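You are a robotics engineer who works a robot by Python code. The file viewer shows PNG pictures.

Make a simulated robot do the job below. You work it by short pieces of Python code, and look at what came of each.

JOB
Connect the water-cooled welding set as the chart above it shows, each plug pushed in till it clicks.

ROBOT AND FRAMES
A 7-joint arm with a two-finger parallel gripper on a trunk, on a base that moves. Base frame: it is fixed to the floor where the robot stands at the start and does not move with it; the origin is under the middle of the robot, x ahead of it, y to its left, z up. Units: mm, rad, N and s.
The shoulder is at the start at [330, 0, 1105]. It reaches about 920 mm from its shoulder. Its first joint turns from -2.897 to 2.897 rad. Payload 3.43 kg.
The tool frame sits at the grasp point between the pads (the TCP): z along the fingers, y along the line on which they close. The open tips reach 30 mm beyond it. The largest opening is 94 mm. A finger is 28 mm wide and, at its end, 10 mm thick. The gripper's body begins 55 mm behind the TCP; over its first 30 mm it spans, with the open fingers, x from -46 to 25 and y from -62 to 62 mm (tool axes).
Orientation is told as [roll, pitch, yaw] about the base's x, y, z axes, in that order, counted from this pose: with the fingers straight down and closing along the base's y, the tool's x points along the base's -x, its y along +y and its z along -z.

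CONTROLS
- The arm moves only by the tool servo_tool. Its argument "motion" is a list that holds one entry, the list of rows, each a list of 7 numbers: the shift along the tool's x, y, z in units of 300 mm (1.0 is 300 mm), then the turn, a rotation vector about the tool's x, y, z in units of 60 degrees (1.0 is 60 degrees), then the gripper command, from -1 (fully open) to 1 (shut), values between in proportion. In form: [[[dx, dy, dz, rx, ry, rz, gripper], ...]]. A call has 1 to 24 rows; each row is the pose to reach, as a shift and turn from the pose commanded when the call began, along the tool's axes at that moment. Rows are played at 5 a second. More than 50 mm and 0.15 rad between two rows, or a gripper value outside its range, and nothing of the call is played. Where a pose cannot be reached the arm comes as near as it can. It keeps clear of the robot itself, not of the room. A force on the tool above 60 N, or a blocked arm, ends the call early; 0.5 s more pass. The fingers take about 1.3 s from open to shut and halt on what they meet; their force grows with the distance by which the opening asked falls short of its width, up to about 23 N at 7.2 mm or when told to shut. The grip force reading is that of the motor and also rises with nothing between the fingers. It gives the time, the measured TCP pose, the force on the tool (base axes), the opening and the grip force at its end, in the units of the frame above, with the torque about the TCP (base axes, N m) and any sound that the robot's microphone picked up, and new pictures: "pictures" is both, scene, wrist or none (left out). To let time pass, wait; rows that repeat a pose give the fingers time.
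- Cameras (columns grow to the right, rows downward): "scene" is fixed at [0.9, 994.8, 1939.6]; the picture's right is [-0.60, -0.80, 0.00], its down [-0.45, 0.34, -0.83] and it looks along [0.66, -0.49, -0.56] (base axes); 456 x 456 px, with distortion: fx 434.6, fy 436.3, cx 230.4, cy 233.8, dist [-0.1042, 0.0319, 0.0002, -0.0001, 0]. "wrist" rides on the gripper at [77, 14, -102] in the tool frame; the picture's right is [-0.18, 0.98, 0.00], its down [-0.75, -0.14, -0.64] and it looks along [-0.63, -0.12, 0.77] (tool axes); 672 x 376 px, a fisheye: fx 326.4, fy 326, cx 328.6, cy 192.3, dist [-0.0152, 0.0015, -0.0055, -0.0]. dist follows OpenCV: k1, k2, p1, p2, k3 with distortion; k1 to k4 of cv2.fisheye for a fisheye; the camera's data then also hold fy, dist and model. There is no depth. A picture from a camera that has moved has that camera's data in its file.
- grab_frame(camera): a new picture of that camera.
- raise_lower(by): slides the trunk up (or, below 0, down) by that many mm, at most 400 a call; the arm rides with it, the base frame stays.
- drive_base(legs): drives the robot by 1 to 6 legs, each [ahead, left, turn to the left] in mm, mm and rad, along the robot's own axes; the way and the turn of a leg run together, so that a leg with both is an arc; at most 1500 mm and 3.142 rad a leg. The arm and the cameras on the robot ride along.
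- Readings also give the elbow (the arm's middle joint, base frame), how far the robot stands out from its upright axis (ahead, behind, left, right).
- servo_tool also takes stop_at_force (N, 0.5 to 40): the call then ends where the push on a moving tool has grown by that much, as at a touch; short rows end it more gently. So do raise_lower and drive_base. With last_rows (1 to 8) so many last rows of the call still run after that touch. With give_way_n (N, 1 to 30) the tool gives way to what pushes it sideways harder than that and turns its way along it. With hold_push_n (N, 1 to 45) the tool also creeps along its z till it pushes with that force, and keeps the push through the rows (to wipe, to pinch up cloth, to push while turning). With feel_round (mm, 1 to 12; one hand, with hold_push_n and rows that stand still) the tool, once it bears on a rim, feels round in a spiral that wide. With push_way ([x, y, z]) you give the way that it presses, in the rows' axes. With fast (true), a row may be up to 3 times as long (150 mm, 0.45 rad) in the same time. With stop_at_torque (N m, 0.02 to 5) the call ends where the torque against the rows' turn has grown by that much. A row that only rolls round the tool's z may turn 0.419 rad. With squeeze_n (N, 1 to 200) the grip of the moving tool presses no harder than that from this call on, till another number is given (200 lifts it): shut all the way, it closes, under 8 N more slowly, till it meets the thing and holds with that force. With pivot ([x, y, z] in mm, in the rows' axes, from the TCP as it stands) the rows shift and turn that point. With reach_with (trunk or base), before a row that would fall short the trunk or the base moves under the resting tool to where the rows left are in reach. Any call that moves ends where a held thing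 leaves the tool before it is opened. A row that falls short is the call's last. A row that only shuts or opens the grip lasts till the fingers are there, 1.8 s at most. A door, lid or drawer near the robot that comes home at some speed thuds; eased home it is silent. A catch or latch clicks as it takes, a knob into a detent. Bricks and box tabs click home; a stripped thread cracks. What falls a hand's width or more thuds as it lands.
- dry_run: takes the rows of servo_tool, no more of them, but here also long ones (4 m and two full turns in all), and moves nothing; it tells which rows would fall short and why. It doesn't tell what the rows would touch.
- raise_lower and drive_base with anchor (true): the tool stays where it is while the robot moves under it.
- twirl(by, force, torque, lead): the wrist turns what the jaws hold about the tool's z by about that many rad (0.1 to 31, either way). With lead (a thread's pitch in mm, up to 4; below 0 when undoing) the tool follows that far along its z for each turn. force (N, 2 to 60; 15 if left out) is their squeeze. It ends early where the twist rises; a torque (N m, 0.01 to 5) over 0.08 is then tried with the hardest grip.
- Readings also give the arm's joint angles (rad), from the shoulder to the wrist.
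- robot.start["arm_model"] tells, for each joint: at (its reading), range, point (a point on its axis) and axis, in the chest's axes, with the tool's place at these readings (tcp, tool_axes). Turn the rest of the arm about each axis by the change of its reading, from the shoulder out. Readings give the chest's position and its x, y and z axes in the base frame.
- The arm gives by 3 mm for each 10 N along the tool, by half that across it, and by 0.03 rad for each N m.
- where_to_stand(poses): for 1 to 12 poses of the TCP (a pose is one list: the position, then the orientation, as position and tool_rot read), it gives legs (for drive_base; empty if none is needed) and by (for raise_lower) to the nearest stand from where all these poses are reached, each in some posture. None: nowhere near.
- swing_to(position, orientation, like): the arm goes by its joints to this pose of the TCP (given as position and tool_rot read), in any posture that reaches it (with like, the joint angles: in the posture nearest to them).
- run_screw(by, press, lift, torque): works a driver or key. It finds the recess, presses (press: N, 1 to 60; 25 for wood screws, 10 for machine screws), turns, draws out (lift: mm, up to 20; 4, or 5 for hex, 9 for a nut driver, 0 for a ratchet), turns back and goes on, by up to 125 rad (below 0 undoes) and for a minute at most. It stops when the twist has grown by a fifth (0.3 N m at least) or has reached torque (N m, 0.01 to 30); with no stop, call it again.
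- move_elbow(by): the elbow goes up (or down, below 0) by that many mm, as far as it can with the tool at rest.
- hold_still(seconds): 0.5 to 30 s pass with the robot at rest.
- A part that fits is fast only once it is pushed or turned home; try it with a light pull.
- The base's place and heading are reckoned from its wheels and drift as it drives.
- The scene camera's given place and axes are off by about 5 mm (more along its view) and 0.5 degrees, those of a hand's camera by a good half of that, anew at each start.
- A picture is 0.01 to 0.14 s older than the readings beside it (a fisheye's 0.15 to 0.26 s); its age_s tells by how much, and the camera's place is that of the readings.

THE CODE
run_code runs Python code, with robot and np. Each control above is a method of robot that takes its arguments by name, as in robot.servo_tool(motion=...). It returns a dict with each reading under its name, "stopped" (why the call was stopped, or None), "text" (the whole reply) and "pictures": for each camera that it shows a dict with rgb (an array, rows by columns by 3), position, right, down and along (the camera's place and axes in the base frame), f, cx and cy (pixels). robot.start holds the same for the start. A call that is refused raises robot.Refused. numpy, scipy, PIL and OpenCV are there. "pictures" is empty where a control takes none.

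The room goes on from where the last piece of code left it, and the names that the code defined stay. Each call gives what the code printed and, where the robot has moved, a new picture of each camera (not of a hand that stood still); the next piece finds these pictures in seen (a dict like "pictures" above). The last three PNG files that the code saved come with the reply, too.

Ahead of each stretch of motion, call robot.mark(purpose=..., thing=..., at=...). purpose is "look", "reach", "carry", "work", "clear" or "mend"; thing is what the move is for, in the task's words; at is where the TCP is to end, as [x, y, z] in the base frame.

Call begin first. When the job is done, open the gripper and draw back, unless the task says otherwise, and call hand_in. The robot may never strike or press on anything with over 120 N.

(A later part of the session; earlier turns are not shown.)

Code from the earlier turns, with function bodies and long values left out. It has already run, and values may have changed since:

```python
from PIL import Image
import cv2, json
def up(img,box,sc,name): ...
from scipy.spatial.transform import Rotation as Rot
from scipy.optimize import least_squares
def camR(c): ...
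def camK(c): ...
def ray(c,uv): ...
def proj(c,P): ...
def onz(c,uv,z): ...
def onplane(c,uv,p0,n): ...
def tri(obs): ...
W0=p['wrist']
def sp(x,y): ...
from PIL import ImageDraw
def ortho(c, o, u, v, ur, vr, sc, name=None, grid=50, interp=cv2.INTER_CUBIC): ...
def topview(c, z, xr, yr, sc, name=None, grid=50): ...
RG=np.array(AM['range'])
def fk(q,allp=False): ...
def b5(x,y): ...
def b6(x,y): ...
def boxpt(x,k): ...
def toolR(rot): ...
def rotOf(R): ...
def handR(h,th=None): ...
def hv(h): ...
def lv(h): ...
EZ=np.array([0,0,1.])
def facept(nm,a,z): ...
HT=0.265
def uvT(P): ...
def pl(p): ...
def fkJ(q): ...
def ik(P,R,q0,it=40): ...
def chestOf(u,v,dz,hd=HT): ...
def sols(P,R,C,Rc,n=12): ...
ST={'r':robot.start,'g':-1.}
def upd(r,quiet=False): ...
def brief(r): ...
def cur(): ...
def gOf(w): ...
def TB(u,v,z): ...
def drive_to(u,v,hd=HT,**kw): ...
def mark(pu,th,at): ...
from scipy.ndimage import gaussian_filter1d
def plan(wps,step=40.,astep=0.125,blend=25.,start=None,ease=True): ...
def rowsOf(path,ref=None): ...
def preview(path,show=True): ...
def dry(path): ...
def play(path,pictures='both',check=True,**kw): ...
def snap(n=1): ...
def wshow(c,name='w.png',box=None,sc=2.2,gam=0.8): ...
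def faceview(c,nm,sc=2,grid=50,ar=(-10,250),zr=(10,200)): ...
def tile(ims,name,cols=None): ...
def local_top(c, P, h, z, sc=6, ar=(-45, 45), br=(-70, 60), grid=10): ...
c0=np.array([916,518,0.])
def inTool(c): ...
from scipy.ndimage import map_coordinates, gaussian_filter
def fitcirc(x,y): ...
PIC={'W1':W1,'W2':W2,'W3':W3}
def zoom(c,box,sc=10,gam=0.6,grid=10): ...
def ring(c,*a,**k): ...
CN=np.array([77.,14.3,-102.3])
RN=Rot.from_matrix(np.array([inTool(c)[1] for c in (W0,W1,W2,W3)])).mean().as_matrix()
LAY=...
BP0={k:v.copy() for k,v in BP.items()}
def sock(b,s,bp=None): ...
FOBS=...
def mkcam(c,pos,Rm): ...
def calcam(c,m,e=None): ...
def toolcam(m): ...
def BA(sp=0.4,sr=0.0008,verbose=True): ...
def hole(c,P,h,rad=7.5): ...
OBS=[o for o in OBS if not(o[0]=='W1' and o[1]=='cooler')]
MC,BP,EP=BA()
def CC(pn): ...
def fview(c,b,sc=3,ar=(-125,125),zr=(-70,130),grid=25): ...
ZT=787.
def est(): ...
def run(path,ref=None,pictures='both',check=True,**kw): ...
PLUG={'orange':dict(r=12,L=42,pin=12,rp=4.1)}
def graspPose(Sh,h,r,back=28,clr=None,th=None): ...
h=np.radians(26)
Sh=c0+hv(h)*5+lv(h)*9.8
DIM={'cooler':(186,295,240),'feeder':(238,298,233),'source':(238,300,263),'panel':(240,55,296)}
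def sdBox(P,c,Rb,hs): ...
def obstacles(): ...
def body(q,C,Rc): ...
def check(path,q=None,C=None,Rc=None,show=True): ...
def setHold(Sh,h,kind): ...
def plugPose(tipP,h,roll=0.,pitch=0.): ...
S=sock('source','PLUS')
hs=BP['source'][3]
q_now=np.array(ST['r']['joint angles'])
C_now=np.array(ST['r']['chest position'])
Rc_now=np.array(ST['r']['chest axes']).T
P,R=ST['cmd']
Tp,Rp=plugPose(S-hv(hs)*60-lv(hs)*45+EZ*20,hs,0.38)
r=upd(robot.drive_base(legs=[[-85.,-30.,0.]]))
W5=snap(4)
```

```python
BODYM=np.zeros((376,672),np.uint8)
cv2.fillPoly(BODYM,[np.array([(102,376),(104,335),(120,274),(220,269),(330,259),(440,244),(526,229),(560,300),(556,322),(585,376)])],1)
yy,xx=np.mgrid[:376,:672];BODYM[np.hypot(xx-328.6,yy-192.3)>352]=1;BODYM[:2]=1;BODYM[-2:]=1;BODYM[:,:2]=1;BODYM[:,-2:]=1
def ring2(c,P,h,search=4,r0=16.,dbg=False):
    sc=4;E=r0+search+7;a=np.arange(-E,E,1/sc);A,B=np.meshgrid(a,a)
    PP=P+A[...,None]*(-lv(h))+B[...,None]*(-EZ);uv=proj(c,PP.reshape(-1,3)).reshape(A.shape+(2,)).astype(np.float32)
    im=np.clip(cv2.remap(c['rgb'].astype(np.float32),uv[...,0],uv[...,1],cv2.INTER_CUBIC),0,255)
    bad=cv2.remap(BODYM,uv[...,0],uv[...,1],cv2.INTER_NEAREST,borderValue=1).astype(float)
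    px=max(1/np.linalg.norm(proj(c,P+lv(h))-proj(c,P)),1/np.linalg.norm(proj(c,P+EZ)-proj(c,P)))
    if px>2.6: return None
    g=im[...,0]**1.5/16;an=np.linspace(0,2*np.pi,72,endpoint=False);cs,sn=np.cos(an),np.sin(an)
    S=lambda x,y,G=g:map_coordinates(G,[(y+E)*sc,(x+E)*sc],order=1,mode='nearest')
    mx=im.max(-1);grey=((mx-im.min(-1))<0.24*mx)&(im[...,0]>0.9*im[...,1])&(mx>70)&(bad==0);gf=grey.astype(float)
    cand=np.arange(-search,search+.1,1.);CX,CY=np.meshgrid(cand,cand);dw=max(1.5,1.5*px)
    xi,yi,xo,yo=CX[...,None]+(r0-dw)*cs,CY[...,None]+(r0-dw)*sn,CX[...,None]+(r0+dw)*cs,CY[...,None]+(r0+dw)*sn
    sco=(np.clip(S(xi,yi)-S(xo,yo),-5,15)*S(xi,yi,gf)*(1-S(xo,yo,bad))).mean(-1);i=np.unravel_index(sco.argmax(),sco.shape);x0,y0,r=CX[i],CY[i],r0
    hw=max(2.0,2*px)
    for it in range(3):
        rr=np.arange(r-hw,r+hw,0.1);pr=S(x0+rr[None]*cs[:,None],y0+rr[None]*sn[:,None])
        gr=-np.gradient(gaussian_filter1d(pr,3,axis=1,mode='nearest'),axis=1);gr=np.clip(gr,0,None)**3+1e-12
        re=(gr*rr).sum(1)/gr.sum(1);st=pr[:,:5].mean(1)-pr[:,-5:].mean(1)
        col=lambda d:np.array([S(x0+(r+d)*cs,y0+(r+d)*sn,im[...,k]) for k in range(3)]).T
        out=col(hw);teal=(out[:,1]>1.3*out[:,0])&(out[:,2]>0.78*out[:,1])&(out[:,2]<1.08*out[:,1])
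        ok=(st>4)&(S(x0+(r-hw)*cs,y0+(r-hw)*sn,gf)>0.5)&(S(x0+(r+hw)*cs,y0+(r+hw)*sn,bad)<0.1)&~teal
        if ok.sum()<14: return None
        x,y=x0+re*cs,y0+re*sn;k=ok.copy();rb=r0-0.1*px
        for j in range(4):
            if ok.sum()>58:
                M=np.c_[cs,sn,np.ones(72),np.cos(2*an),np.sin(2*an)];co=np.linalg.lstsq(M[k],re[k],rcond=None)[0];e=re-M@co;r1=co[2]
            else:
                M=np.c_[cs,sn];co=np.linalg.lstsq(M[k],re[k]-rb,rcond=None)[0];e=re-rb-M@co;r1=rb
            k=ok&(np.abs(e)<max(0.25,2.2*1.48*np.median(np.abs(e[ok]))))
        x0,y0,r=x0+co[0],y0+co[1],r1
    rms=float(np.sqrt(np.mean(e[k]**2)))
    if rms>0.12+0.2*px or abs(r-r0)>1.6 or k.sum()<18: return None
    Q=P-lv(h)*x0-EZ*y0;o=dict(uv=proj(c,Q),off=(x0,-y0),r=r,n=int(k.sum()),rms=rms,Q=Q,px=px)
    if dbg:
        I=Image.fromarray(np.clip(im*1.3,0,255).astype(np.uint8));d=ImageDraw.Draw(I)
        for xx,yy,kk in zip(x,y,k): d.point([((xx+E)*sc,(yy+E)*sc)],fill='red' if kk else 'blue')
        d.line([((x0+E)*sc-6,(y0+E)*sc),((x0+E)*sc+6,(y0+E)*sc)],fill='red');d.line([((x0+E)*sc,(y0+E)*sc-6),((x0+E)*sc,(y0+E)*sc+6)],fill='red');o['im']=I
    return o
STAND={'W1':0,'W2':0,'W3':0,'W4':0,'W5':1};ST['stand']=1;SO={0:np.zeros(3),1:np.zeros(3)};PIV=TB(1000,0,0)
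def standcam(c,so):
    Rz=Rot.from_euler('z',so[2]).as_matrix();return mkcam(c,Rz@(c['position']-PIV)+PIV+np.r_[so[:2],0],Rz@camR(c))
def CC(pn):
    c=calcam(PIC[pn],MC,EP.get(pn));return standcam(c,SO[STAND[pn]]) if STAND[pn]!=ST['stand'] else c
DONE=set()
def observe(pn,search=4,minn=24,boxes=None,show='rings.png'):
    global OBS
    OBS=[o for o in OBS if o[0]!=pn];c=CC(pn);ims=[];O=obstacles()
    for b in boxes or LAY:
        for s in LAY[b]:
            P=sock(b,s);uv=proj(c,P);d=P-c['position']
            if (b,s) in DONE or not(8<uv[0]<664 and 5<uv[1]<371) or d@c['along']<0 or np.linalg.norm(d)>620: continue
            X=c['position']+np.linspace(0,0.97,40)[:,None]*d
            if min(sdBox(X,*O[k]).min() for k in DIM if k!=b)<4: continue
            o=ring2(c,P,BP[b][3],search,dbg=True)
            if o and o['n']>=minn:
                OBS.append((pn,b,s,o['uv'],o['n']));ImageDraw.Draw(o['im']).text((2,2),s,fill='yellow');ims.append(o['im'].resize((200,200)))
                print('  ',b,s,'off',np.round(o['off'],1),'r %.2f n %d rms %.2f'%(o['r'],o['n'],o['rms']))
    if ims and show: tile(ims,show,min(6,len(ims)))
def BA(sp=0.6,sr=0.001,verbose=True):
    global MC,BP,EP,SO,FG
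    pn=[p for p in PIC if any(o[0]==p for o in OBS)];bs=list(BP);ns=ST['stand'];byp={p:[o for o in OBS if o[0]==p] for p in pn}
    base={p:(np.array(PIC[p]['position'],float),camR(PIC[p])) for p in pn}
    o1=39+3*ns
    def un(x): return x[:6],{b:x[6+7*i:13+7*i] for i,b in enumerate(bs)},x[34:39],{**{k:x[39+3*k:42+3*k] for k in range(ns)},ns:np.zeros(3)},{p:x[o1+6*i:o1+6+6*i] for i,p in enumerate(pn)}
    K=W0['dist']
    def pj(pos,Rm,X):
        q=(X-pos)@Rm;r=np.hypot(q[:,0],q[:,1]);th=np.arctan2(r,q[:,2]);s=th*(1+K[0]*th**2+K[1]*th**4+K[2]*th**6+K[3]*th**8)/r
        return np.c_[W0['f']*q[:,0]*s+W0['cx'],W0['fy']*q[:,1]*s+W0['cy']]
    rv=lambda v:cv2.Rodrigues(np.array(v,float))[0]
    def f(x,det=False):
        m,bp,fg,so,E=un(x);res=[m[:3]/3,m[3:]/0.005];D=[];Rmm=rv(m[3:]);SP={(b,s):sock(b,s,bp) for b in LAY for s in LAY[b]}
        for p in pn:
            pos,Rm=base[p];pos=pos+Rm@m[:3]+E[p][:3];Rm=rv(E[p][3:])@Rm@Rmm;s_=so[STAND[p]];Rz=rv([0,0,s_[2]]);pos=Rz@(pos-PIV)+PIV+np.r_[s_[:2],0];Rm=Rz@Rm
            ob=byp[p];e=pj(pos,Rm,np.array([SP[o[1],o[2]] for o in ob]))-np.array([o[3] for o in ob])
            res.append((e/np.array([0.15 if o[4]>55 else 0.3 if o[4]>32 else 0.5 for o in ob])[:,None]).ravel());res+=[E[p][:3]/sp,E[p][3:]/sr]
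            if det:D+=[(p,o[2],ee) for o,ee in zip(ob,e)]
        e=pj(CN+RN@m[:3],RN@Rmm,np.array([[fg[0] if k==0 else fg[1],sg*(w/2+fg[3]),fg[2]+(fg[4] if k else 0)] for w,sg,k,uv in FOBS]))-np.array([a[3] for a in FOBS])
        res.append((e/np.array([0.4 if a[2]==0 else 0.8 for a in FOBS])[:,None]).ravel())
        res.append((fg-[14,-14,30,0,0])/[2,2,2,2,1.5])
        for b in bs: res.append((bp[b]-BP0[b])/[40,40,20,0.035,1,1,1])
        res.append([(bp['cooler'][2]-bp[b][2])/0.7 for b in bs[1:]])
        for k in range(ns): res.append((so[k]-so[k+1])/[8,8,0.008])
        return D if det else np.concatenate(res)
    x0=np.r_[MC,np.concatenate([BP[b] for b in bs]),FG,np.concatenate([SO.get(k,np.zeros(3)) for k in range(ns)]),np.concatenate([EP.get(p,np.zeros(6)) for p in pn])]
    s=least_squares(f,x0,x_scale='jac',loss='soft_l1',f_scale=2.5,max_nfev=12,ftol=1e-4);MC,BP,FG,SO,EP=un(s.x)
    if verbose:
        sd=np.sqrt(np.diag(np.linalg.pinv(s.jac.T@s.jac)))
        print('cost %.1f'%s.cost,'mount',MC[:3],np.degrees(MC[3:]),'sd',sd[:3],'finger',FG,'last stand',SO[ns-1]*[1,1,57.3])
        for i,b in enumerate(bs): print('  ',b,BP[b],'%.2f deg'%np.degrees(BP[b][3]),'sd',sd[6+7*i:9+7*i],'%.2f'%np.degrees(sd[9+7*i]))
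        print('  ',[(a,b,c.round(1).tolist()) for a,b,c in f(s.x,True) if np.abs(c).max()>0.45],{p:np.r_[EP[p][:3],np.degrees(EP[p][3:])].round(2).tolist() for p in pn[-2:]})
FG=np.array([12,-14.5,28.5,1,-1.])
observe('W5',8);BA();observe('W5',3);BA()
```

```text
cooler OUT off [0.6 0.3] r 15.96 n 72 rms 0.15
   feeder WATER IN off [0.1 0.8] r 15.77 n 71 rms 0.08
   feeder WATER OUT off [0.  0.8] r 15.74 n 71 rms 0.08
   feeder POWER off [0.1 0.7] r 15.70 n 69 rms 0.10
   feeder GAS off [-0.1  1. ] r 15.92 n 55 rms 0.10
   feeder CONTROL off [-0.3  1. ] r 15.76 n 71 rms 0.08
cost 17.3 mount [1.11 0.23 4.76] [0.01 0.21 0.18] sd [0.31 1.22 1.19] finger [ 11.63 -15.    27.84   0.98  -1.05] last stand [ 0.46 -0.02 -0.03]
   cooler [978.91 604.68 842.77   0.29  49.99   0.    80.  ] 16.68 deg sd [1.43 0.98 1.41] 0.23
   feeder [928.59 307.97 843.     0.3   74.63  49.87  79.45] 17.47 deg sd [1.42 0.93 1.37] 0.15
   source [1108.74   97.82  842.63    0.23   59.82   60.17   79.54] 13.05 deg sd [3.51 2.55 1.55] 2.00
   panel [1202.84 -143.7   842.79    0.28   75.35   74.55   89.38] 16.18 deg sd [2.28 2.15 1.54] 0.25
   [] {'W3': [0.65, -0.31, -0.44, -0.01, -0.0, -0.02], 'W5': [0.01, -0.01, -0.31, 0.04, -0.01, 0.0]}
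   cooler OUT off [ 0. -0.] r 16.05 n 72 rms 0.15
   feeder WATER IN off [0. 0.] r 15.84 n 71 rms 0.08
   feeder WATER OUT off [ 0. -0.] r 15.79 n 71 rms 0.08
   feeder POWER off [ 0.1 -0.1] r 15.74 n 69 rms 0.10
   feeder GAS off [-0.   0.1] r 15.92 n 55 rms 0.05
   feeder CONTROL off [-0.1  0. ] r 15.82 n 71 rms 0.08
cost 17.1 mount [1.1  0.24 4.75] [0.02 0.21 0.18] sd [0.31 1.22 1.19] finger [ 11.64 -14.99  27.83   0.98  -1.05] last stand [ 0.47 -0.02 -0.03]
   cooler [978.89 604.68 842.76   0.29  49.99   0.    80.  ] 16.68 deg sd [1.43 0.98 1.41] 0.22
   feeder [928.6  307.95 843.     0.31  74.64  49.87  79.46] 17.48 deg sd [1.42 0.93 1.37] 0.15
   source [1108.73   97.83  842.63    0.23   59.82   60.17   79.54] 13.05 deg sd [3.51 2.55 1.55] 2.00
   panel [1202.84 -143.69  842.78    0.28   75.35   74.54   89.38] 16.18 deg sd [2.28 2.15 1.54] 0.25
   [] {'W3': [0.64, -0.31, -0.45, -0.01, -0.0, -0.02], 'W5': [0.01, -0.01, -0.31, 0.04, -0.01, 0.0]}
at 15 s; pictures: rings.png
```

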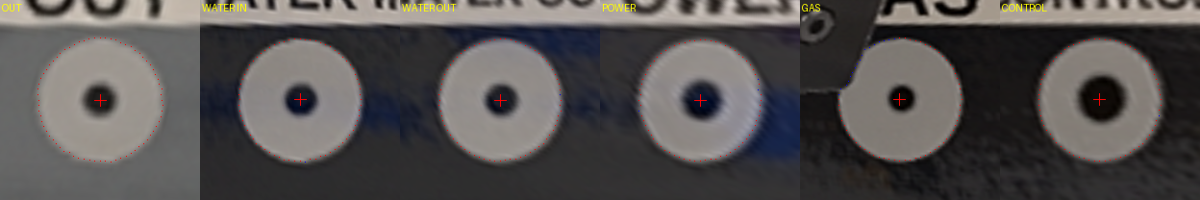

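```python
def go(wps,step=32,blend=40,minclr=4,pictures='both',extra=None,astep=0.125,**kw):
    ref=ST.get('cmd') or est()
    path=plan(wps,step=step,astep=astep,blend=blend,start=ref)
    if extra: path+=extra(path[-1])
    q,cl,mg=check(path)
    if cl<minclr: raise RuntimeError('clearance %.0f'%cl)
    return run(path,ref,pictures=pictures,**kw)
NP=[5]
def shot(search=4,n=3,ba=True,view=True,**kw):
    NP[0]+=1;pn='W%d'%NP[0];PIC[pn]=snap(n);STAND[pn]=ST['stand'];ST['pn']=pn
    if view: wshow(PIC[pn])
    if ba:
        observe(pn,search,**kw)
        if any(o[0]==pn for o in OBS): BA()
    print(pn);return pn
S=sock('source','PLUS');hs=BP['source'][3]
Tp,Rp=plugPose(S-hv(hs)*75-lv(hs)*50+EZ*25,hs,0.33)
mark('carry','orange lead, first plug',plugPose(S,hs,0.38)[0])
go([(TB(872,160,905),handR(HT),None),(TB(872,-110,905),handR(HT),None),(Tp,Rp,None)])
shot(9)
```

```text
rows 17 end q [-0.54  0.43  1.11  1.76  0.09 -1.77 -0.44] margin 0.24 (j6 row 16) elbow [ 650.  168. 1015.] 
   {'rail': '40 feeder @0'}
t=18.4 pos=[999.1, 74.4, 891.9] rot=[0.351, -0.365, 0.096] F=[0.0, 0.2, -0.6] T=[0.01, -0.05, -0.05] w=23.5 gf=23.4 stop=None
   q=[-0.555, 0.473, 1.168, 1.756, 0.038, -1.773, -0.485] elbow=[655.5, 181.3, 1018.7] chest=[510.9, 69.4, 1344.7] {"joints allow a turn about the tool's z of": [4.538, -2.793]}
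   feeder CONTROL off [2.  0.1] r 15.85 n 53 rms 0.10
   source PLUS off [-0.5 -0.8] r 15.91 n 26 rms 0.11
   panel ARGON off [ 1.9 -1.5] r 15.83 n 32 rms 0.12
   panel CO2 off [ 2.1 -1.6] r 16.01 n 63 rms 0.09
cost 19.4 mount [1.09 0.08 4.84] [0.02 0.22 0.15] sd [0.29 1.15 1.19] finger [ 11.73 -14.93  28.     0.97  -1.03] last stand [ 0.35 -0.13 -0.1 ]
   cooler [979.24 604.68 842.35   0.29  50.     0.    80.  ] 16.66 deg sd [1.4  0.89 1.29] 0.21
   feeder [929.13 307.54 842.39   0.3   74.82  49.99  79.64] 17.47 deg sd [1.2  0.75 1.2 ] 0.13
   source [1107.75   97.86  842.37    0.23   59.95   60.21   79.54] 13.30 deg sd [1.54 0.92 1.3 ] 0.54
   panel [1202.67 -144.5   842.23    0.28   75.29   74.51   89.51] 16.06 deg sd [2.06 1.53 1.42] 0.22
   [] {'W5': [0.1, -0.09, -0.45, 0.06, -0.01, -0.03], 'W6': [-0.09, 0.09, 0.15, -0.06, -0.04, 0.03]}
W6
at 19 s; pictures: scene, wrist, w.png, rings.png
```

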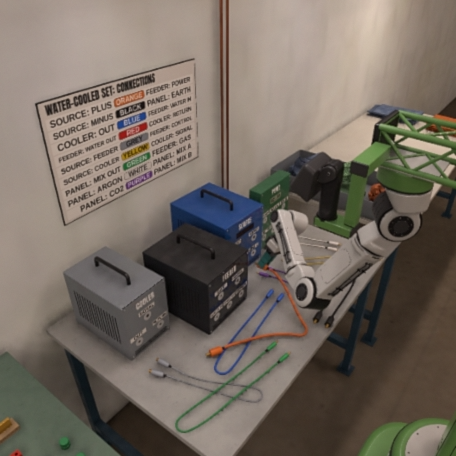

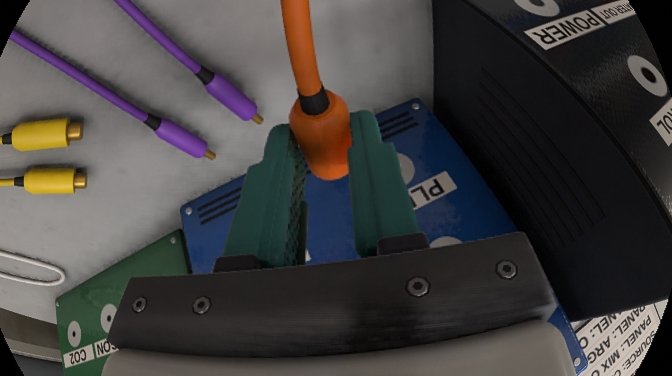

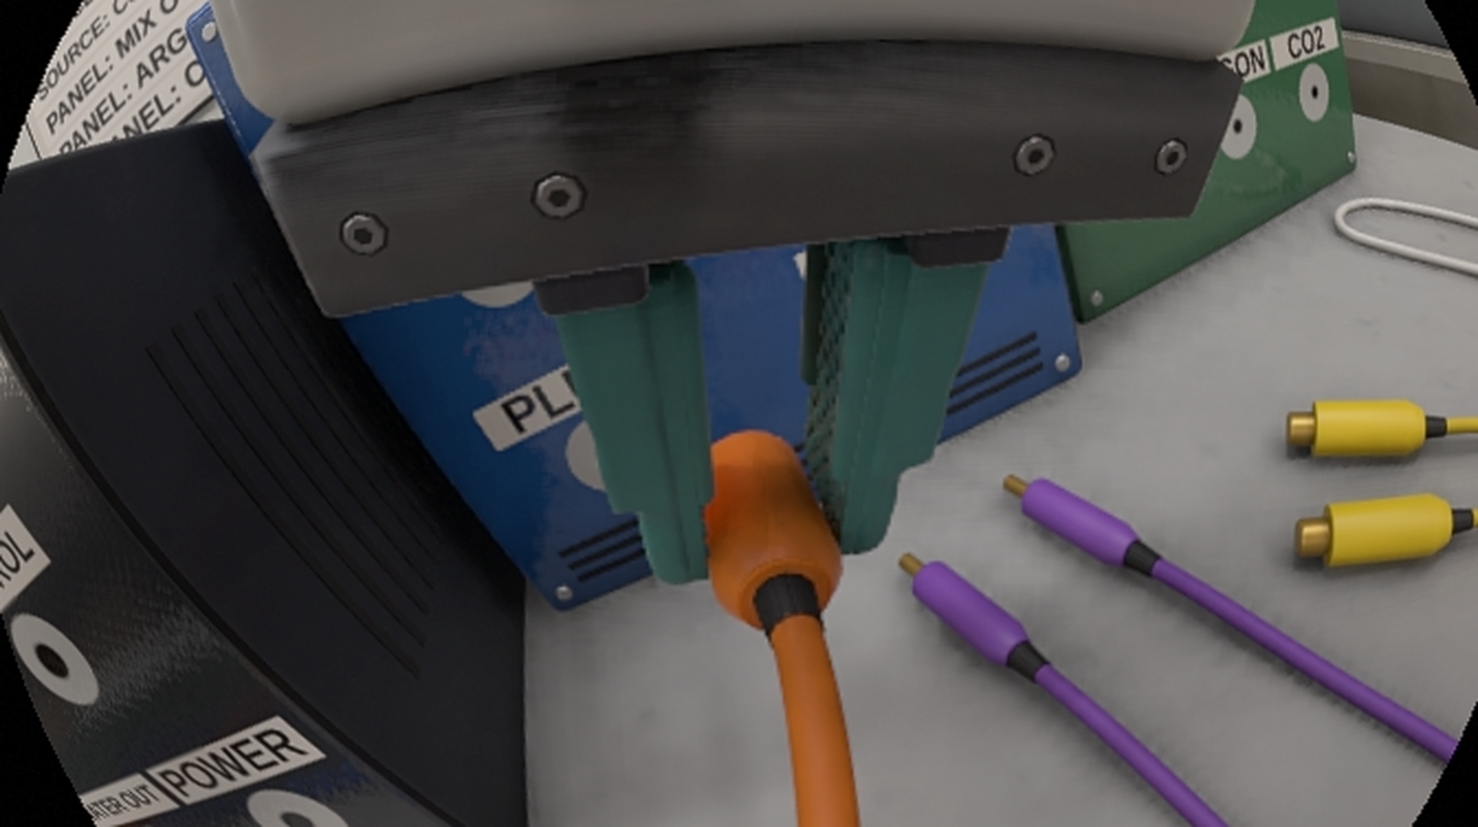

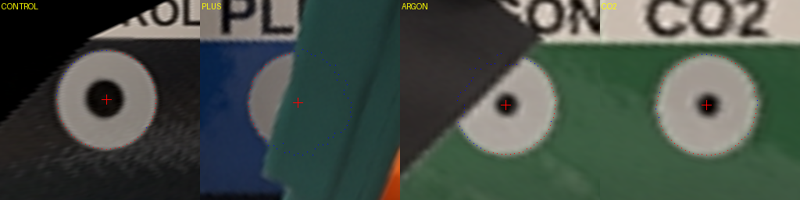

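```python
def handcam(): return toolcam(MC)
def plugPts(s,d,kind):
    K=PLUG[kind];y=np.array([0,1.,0]);y=y-d*(y@d);y/=np.linalg.norm(y);z=np.cross(d,y);an=np.linspace(0,2*np.pi,48);ci=np.cos(an)[:,None]*y+np.sin(an)[:,None]*z
    return [s+d*a+ci*r for a,r in((K['pin'],K['rp']),(-1,K['r']),(-K['L']+6,K['r']),(-K['L'],K.get('rb',5.5)))]
def overlay(pn,tgt=None,box=(250,70,420,240),sc=6,name='ov.png'):
    im=zoom(PIC[pn],box,sc,0.75,0);d=ImageDraw.Draw(im);H=ST['hold'];tc=handcam()
    X=lambda uv:[tuple(a) for a in (np.atleast_2d(uv)+0.5-box[:2])*sc]
    for c_,col in zip(plugPts(H['s'],H['d'],H['kind']),('yellow','cyan','cyan','cyan')): d.line(X(proj(tc,c_)),fill=col)
    if tgt:
        c=CC(pn);P=sock(*tgt);h=BP[tgt[0]][3];an=np.linspace(0,2*np.pi,48)
        for r in(16,PLUG[H['kind']]['rp']+.5): d.line(X(proj(c,P+r*(np.cos(an)[:,None]*lv(h)+np.sin(an)[:,None]*EZ))),fill='red')
    im=im.rotate(180)
    if name: im.save(name)
    return im
def tcpFromPic(pn):
    c=CC(pn);t=handcam();R=camR(c)@camR(t).T;return c['position']-R@t['position'],R
def tipErr(pn,tgt):
    P,R=tcpFromPic(pn);H=ST['hold'];tip=P+R@(H['s']+H['d']*PLUG[H['kind']]['pin']);S=sock(*tgt);h=BP[tgt[0]][3];e=tip-S;d=R@H['d']
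    out=np.array([e@hv(h),e@lv(h),e[2]]);print('tip (along,left,up)',out,'axis err yaw %.2f pitch %.2f deg'%(np.degrees(np.arcsin(d@lv(h))),np.degrees(np.arcsin(d[2]))));return out
tg=('source','PLUS');S=sock(*tg);hs=BP['source'][3]
off=tcpFromPic(ST['pn'])[0]-ST['cmd'][0];print('true-cmd',off)
Tq,Rq=plugPose(S-hv(hs)*20,hs,0.38)
go([(Tq-off,Rq,None)],step=25)
pn=shot(3,minn=18);overlay(pn,tg);tipErr(pn,tg)
```

```text
true-cmd [1.61 2.11 0.42]
rows 5 end q [-0.54  0.54  1.12  1.55  0.02 -1.63 -0.44] margin 0.25 (j6 row 0) elbow [ 676.  196. 1036.] 
   {'fore': '45 feeder @4', 'wrist': '65 feeder @4', 'hand': '57 source @4', 'rail': '42 source @4'}
t=21.1 pos=[1037.7, 132.0, 866.9] rot=[0.403, -0.357, 0.083] F=[0.5, -0.6, -0.9] T=[0.01, -0.04, -0.02] w=23.5 gf=23.1 stop=None
   q=[-0.539, 0.538, 1.107, 1.559, 0.024, -1.632, -0.426] elbow=[677.4, 195.1, 1033.7] chest=[510.9, 69.5, 1344.7] {"joints allow a turn about the tool's z of": [4.363, -2.967]}
   source PLUS off [0.7 0.4] r 15.93 n 28 rms 0.08
   source MINUS off [1.1 0.4] r 15.92 n 26 rms 0.06
   panel EARTH off [1.5 0.6] r 16.02 n 61 rms 0.07
   panel ARGON off [1.7 0.4] r 15.78 n 45 rms 0.14
cost 20.7 mount [ 1.1  -0.19  4.88] [0.01 0.2  0.15] sd [0.29 1.12 1.2 ] finger [ 11.89 -14.77  28.16   0.97  -1.03] last stand [ 0.25 -0.27 -0.11]
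   cooler [979.18 604.39 842.31   0.29  49.98   0.    80.  ] 16.66 deg sd [1.4  0.87 1.25] 0.21
   feeder [929.03 307.31 842.32   0.3   74.84  50.02  79.64] 17.46 deg sd [1.17 0.71 1.17] 0.12
   source [1107.59   97.47  842.35    0.23   60.02   60.25   79.58] 13.33 deg sd [1.37 0.72 1.24] 0.36
   panel [1202.59 -145.11  842.28    0.28   75.11   74.45   89.51] 15.98 deg sd [1.91 1.36 1.35] 0.21
   [] {'W6': [-0.19, -0.14, 0.31, -0.06, -0.04, 0.02], 'W7': [0.1, 0.36, -0.41, 0.01, 0.01, 0.02]}
W7
tip (along,left,up) [-21.95  -0.36   0.34] axis err yaw -0.16 pitch -0.01 deg
at 21 s; pictures: scene, wrist, w.png, rings.png, ov.png
```

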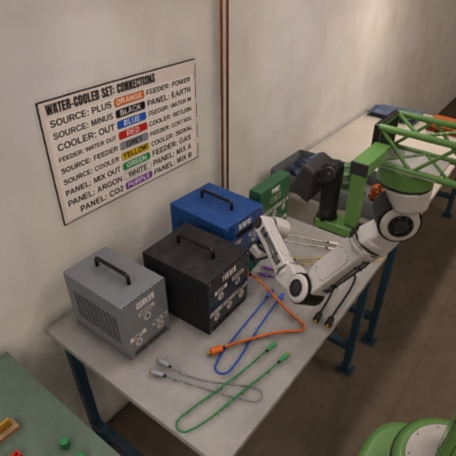

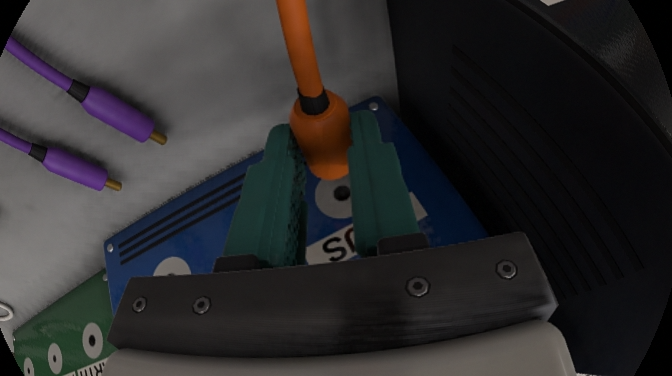

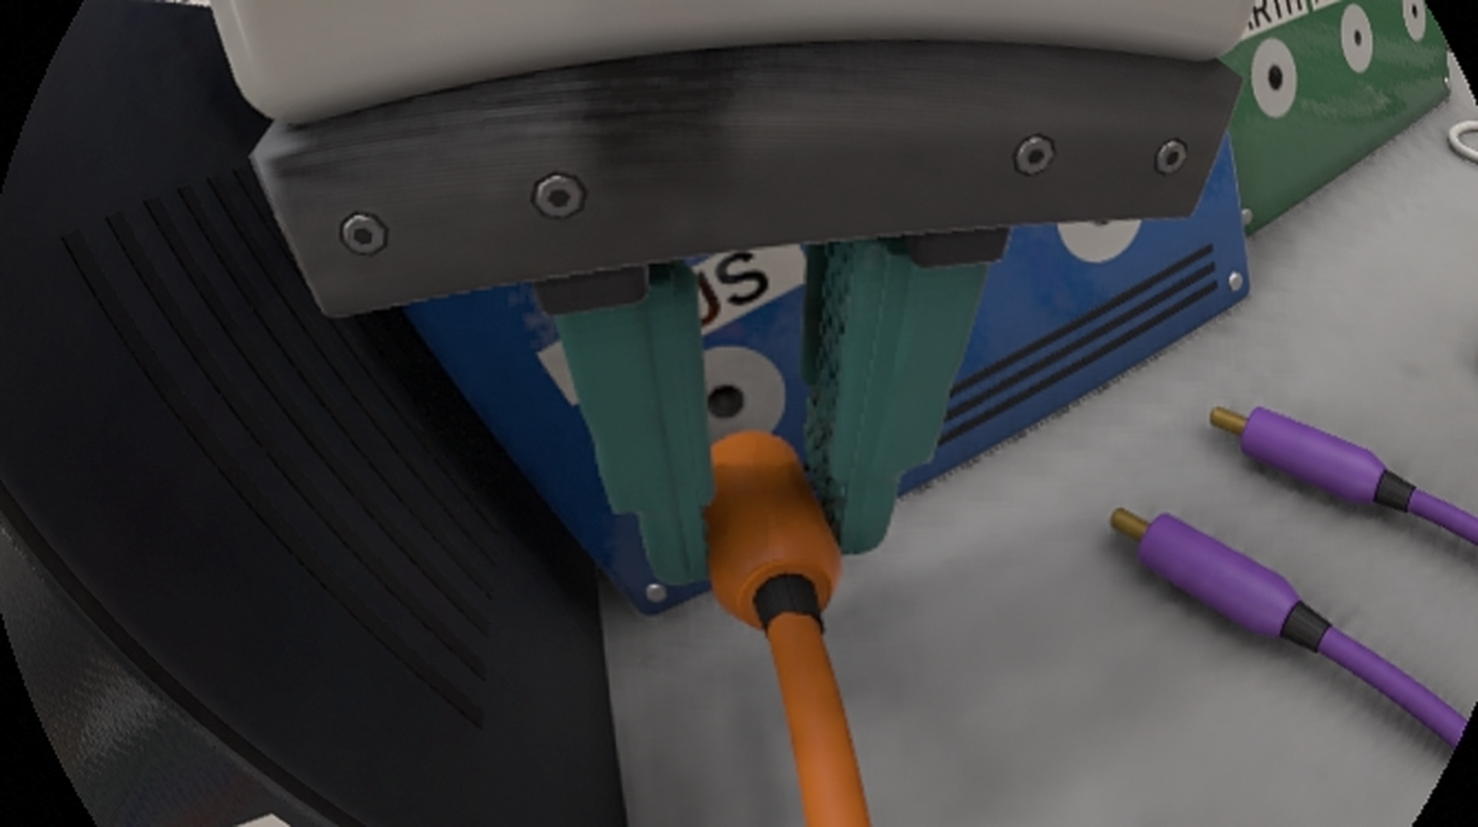

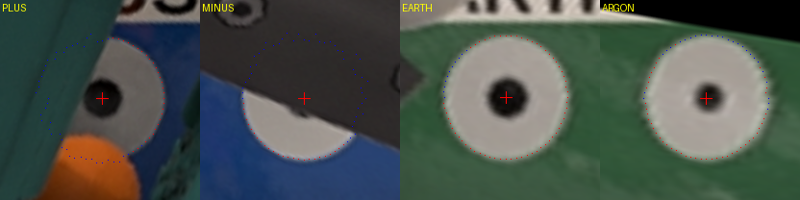

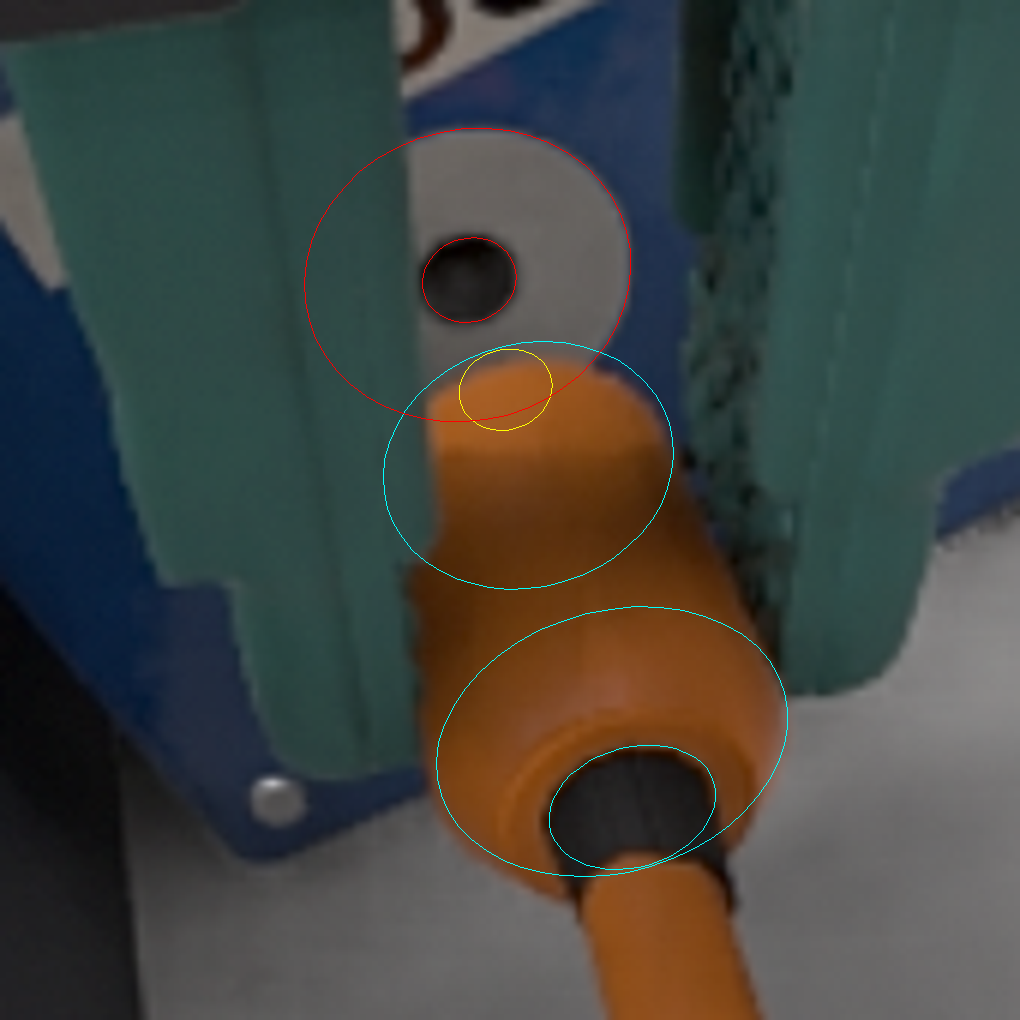

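```python
def line(P,R,D,steps,g):
    D=np.array(D,float);return [(P+D*s,R,g) for s in np.cumsum(steps)]
e=tipErr(pn,tg);n=hv(hs);P,R=ST['cmd'];P0=P-lv(hs)*e[1]-EZ*e[2];Pface=P0-n*e[0]
mark('work','orange plug into SOURCE: PLUS',Pface+n*12)
path=line(P0,R,n,[4,5,5,3.5,2.5,2,2,2,2,2,2,1.5],1.0)
r=run(path,ST['cmd'],stop_at_force=7);print(r['text'])
pn=shot(ba=False);observe(pn,3,minn=18,show=None);BA(verbose=False);overlay(pn,tg);tipErr(pn,tg)
```

```text
tip (along,left,up) [-21.95  -0.36   0.34] axis err yaw -0.16 pitch -0.01 deg
t=23.0 pos=[1053.7, 134.5, 864.8] rot=[0.402, -0.345, 0.086] F=[-2.8, -0.5, 0.2] T=[0.0, 0.03, 0.01] w=23.5 gf=23.5 stop=stopped in row 7: the force on the tool changed by as much as was asked; the commanded pose now lies on the row's line, as far along as the tool got
   q=[-0.48, 0.588, 1.075, 1.47, -0.012, -1.604, -0.442] elbow=[692.8, 198.9, 1049.0] chest=[510.1, 70.6, 1345.3] {"joints allow a turn about the tool's z of": [4.363, -2.967], 'stopped in row 7': "the force on the tool changed by as much as was asked; the commanded pose now lies on the row's line, as far along as the tool got"}
time_s: 23.0
position: [1053.7, 134.5, 864.8]
tool_rot: [0.402, -0.345, 0.086]
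contact_force: [-2.8, -0.5, 0.2]
ft_torque: [0.0, 0.03, 0.01]
grip_width: 23.5
finger_force: 23.5
joint angles: [-0.48, 0.588, 1.075, 1.47, -0.012, -1.604, -0.442]
elbow: [692.8, 198.9, 1049.0]
joints allow a turn about the tool's z of: [4.363, -2.967]
trunk travel left (down, up): [-540.0, 70.0]
robot x, y, heading: [190.6, -18.3, 0.278]
stands out: [896.0, 450.0, 290.0, 300.0]
chest position: [510.1, 70.6, 1345.3]
chest axes: [[0.9627, 0.2707, -0.0002], [-0.2707, 0.9627, 0.0], [0.0002, 0.0001, 1.0]]
stopped in row 7: the force on the tool changed by as much as was asked; the commanded pose now lies on the row's line, as far along as the tool got
W8
   source MINUS off [-0.5  1.1] r 15.93 n 33 rms 0.06
   panel EARTH off [-0.9  0.6] r 15.98 n 71 rms 0.08
   panel ARGON off [-1.   0.4] r 15.77 n 54 rms 0.16
tip (along,left,up) [-4.99 -1.02 -0.58] axis err yaw -0.27 pitch -0.57 deg
at 23 s; pictures: scene, wrist, w.png, ov.png
```

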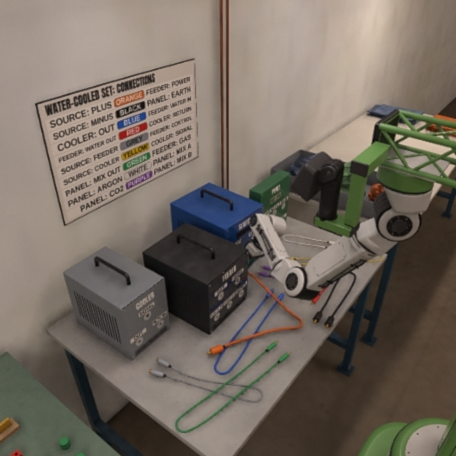

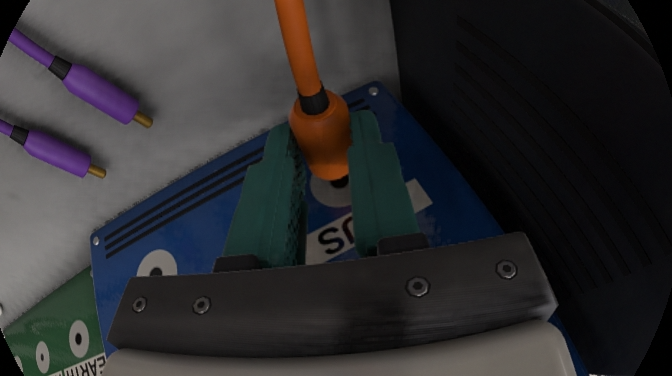

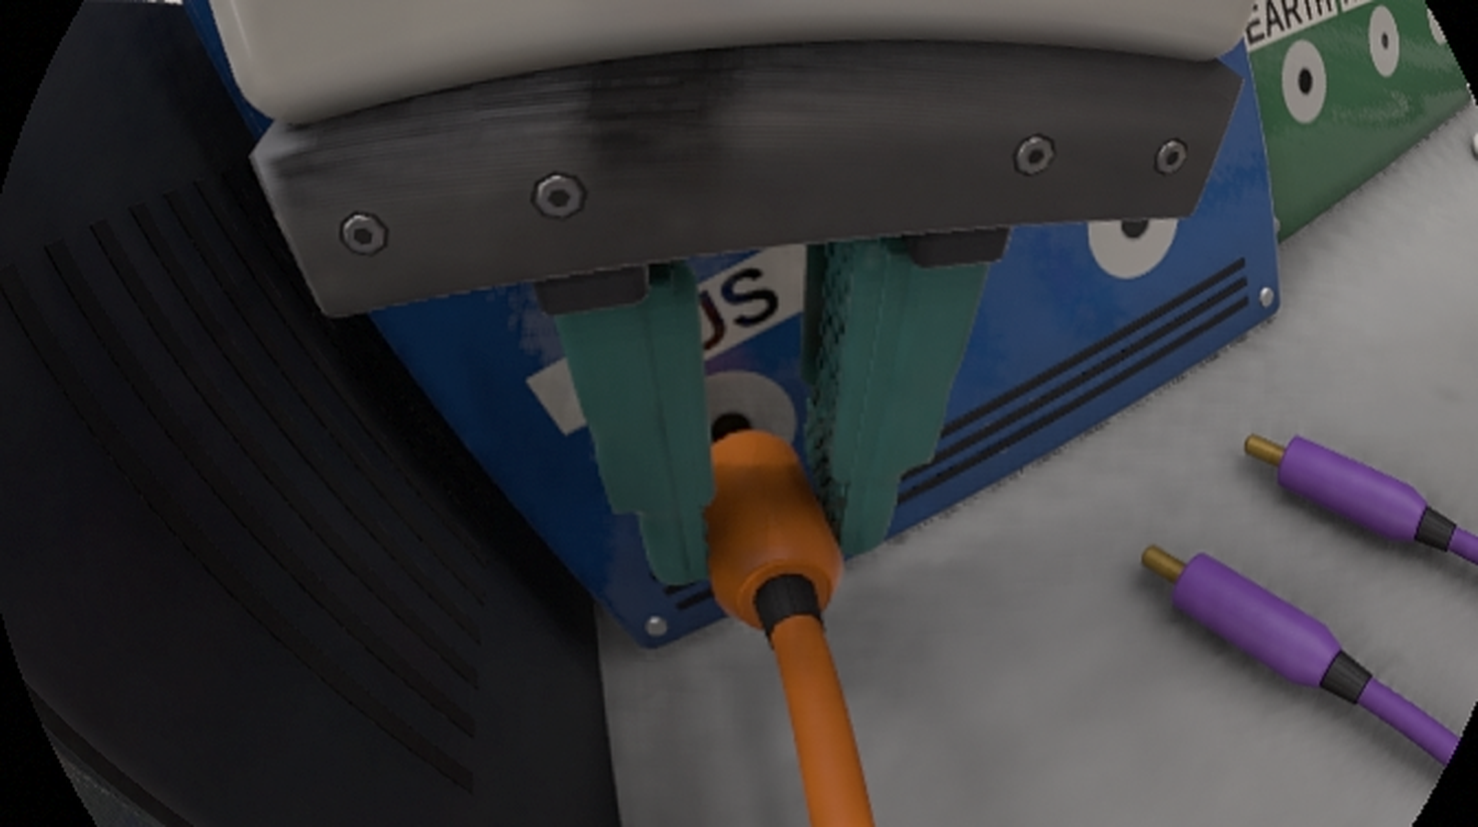

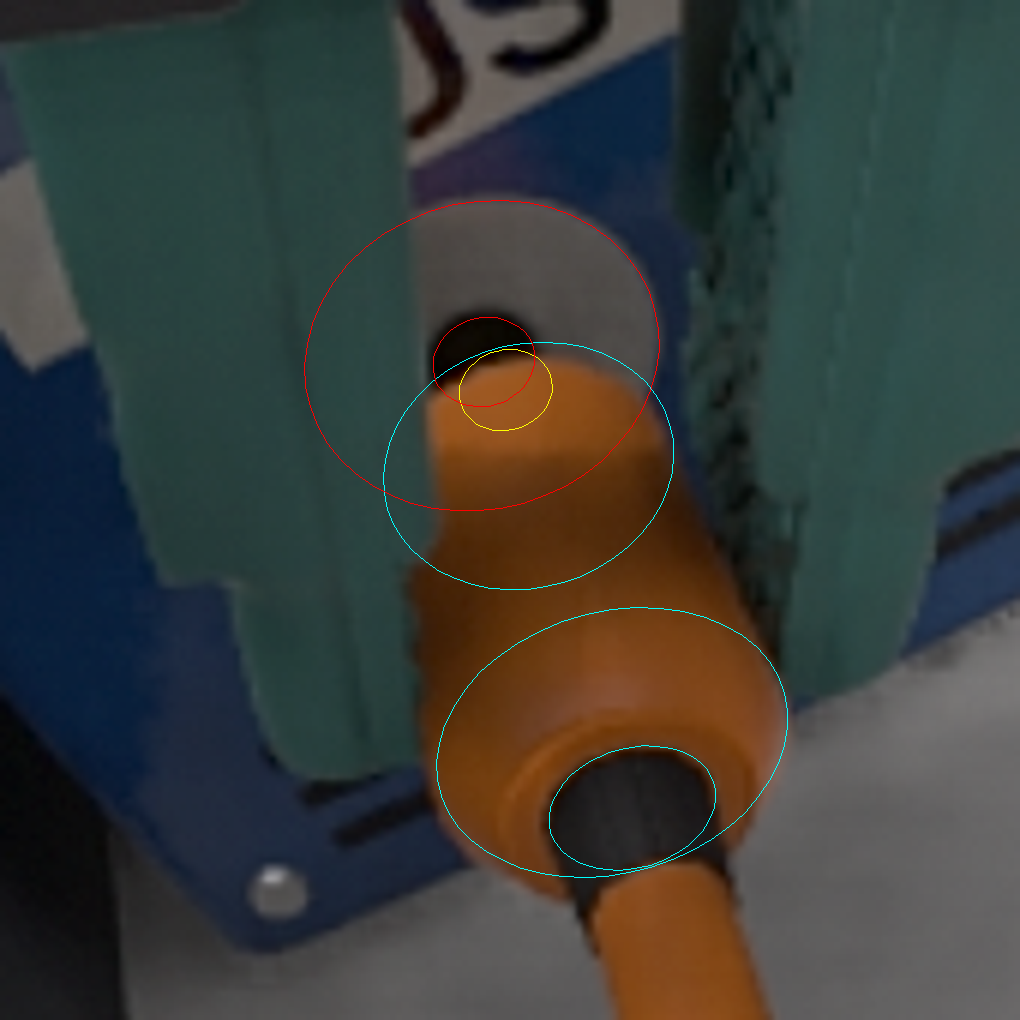

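```python
tile([fview(CC(p_),'source',5,(-125,125),(-65,25),5) for p_ in('W6','W7','W8')],'fronts.png',1)
observe('W4',3,minn=18);BA()
tile([local_top(CC(n_),c0,h_,799,8,(-85,15),(-35,55),5) for n_,h_ in (('W3',np.radians(26)),('W4',np.radians(26)))],'pl.png')
print(CC('W3')['position'],CC('W4')['position'])
```

```text
feeder WATER IN off [ 0.9 -0.5] r 15.90 n 45 rms 0.13
cost 22.3 mount [ 1.12 -0.06  4.94] [0.01 0.2  0.14] sd [0.29 1.1  1.18] finger [ 11.78 -14.88  28.08   0.95  -1.04] last stand [ 0.49 -0.11 -0.11]
   cooler [979.27 604.44 842.46   0.29  49.95   0.    80.  ] 16.68 deg sd [1.39 0.86 1.24] 0.21
   feeder [929.24 307.44 842.46   0.31  74.84  50.02  79.63] 17.48 deg sd [1.16 0.69 1.16] 0.12
   source [1107.98   97.45  842.54    0.24   60.11   60.43   79.48] 13.53 deg sd [1.33 0.65 1.21] 0.33
   panel [1202.85 -144.98  842.42    0.28   75.11   74.46   89.54] 15.98 deg sd [1.8  1.29 1.32] 0.20
   [] {'W7': [0.26, 0.4, -0.34, 0.02, 0.01, 0.02], 'W8': [-0.39, -0.13, -0.33, -0.02, 0.0, 0.0]}
[797.95 475.49 936.35] [790.64 484.8  887.66]
at 23 s; pictures: fronts.png, rings.png, pl.png
```

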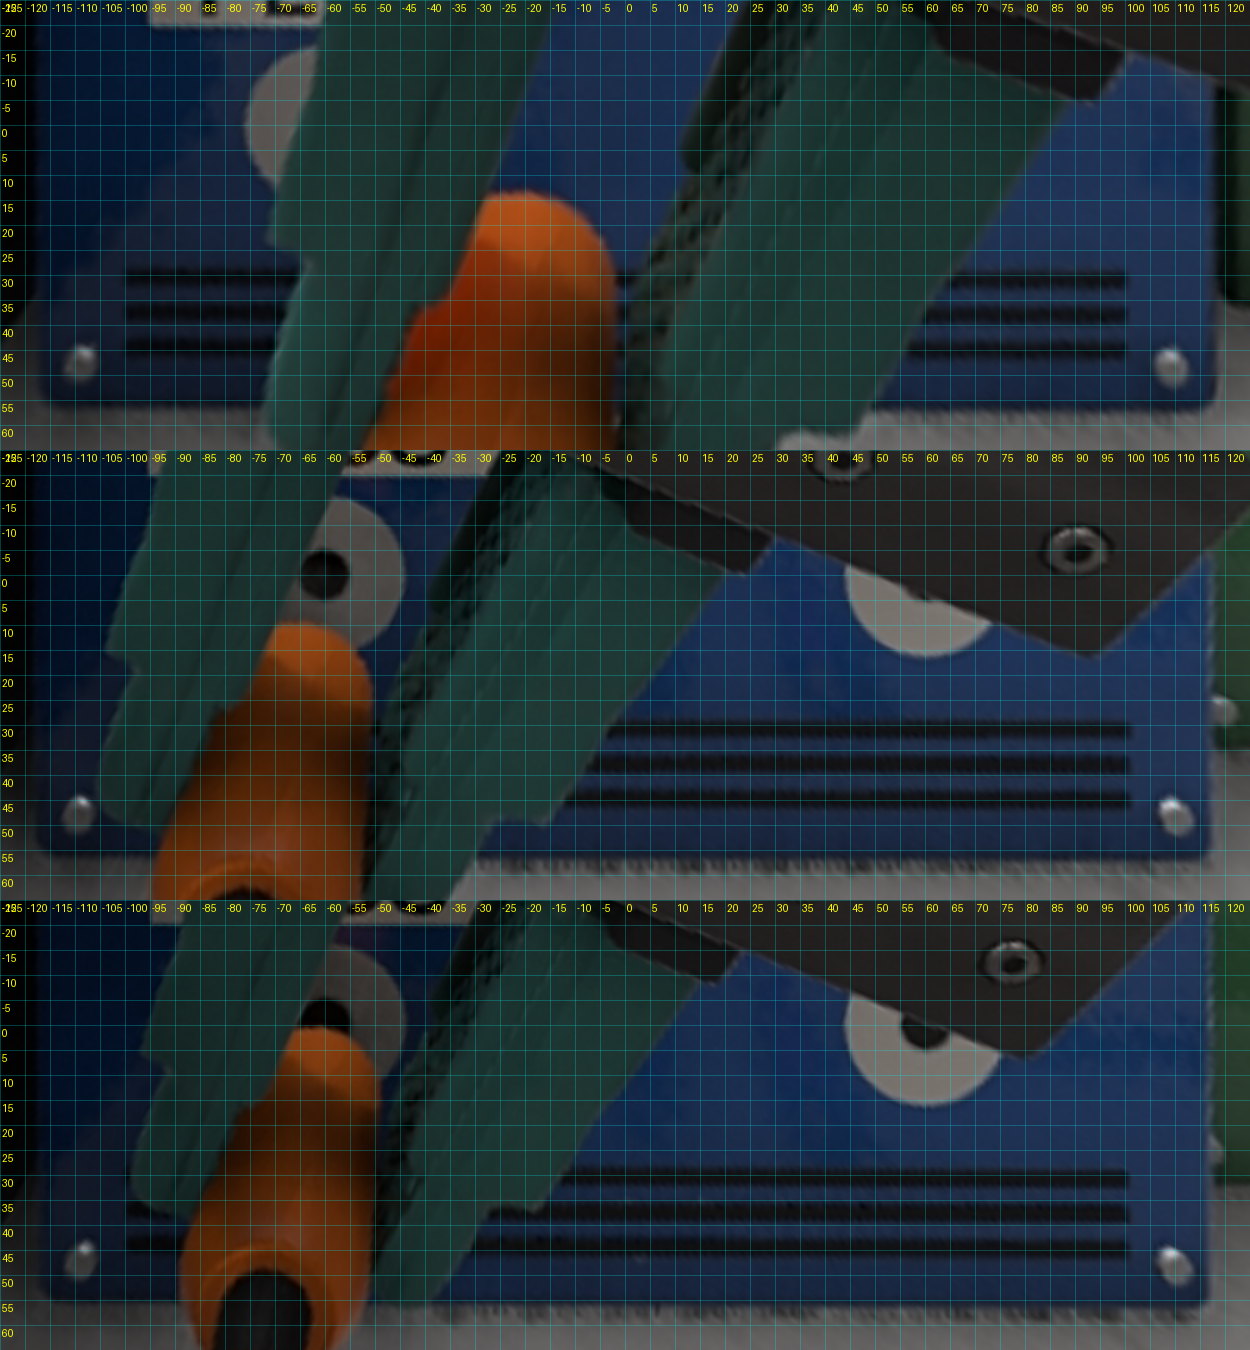

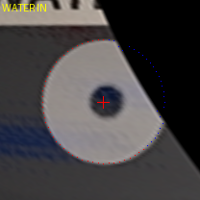

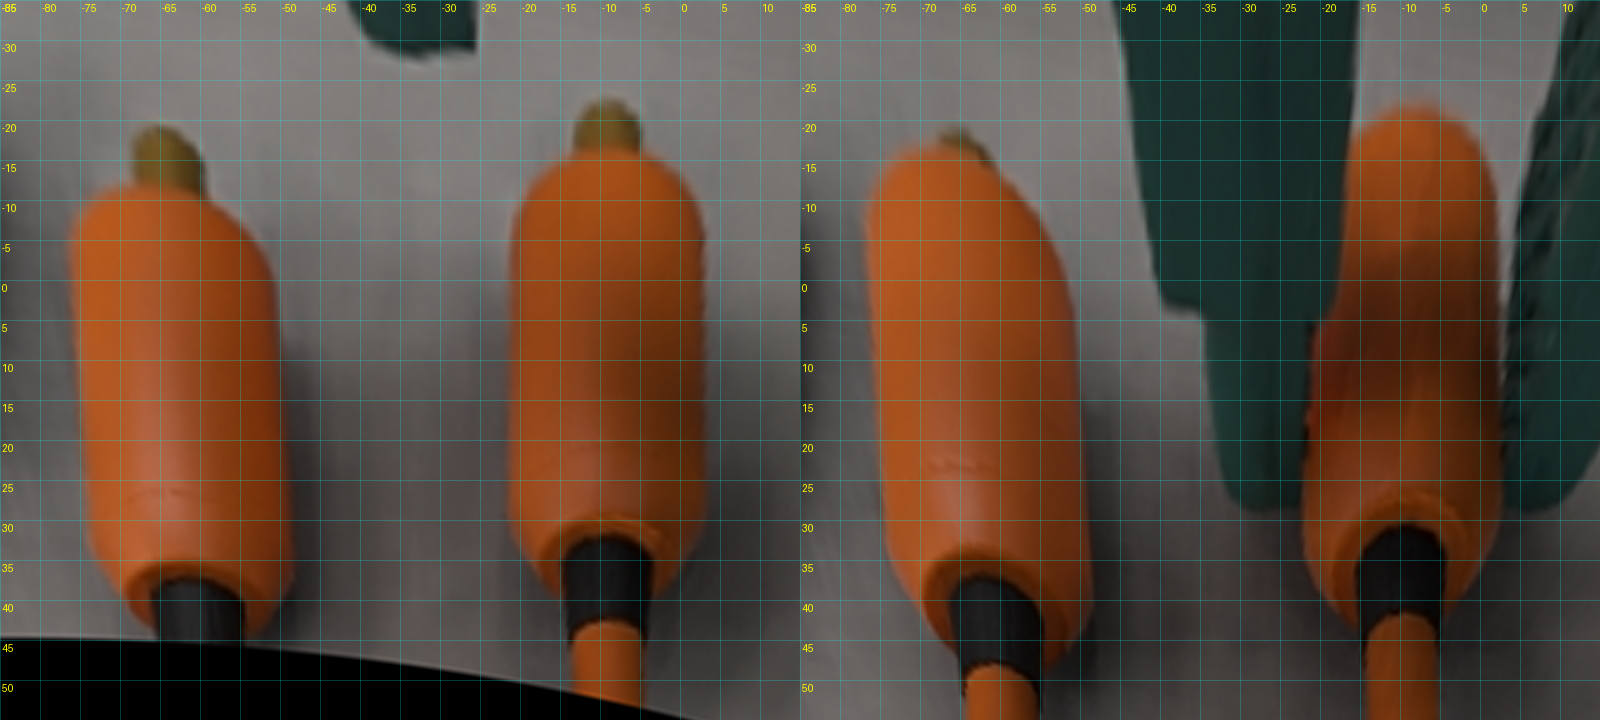

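```python
P4,R4=tcpFromPic('W4');print(P4,PIC['W4']['tcp'][0],ST['hold'])
tipW=c0+hv(np.radians(26))*18.2+lv(np.radians(26))*9.3;tipW[2]=799;print('tip in tool',R4.T@(tipW-P4),'old',ST['hold']['s']+12*ST['hold']['d'])
hp=np.radians(27);pc=np.array([1045,35,0.])
tile([local_top(CC(n_),pc,hp,794.5,6,(-25,75),(-55,55),5) for n_ in ('W6','W7','W8')]+[local_top(CC(n_),pc,hp,794.5,6,(-25,75),(-55,55),5) for n_ in ('W2','W1')],'pl.png',3)
for n_ in('W6','W7','W8','W2','W1'): d_=CC(n_)['position']-pc;print(n_,'right %.1f back %.1f up %.1f'%(-d_@lv(hp),-d_@hv(hp),d_[2]-794.5))
```

```text
[891.92 517.04 823.97] [892.3 516.4 824.3] {'s': array([-16.18,   0.  ,  33.59]), 'd': array([-0.93,  0.  ,  0.38]), 'kind': 'orange'}
tip in tool [-27.99  -0.17  38.23] old [-27.3   0.   38.1]
W6 right -76.9 back 127.0 up 162.2
W7 right -106.7 back 68.2 up 136.1
W8 right -101.6 back 51.1 up 136.7
W2 right -577.6 back 174.2 up 224.6
W1 right -716.9 back 332.9 up 496.6
at 23 s; pictures: pl.png
```

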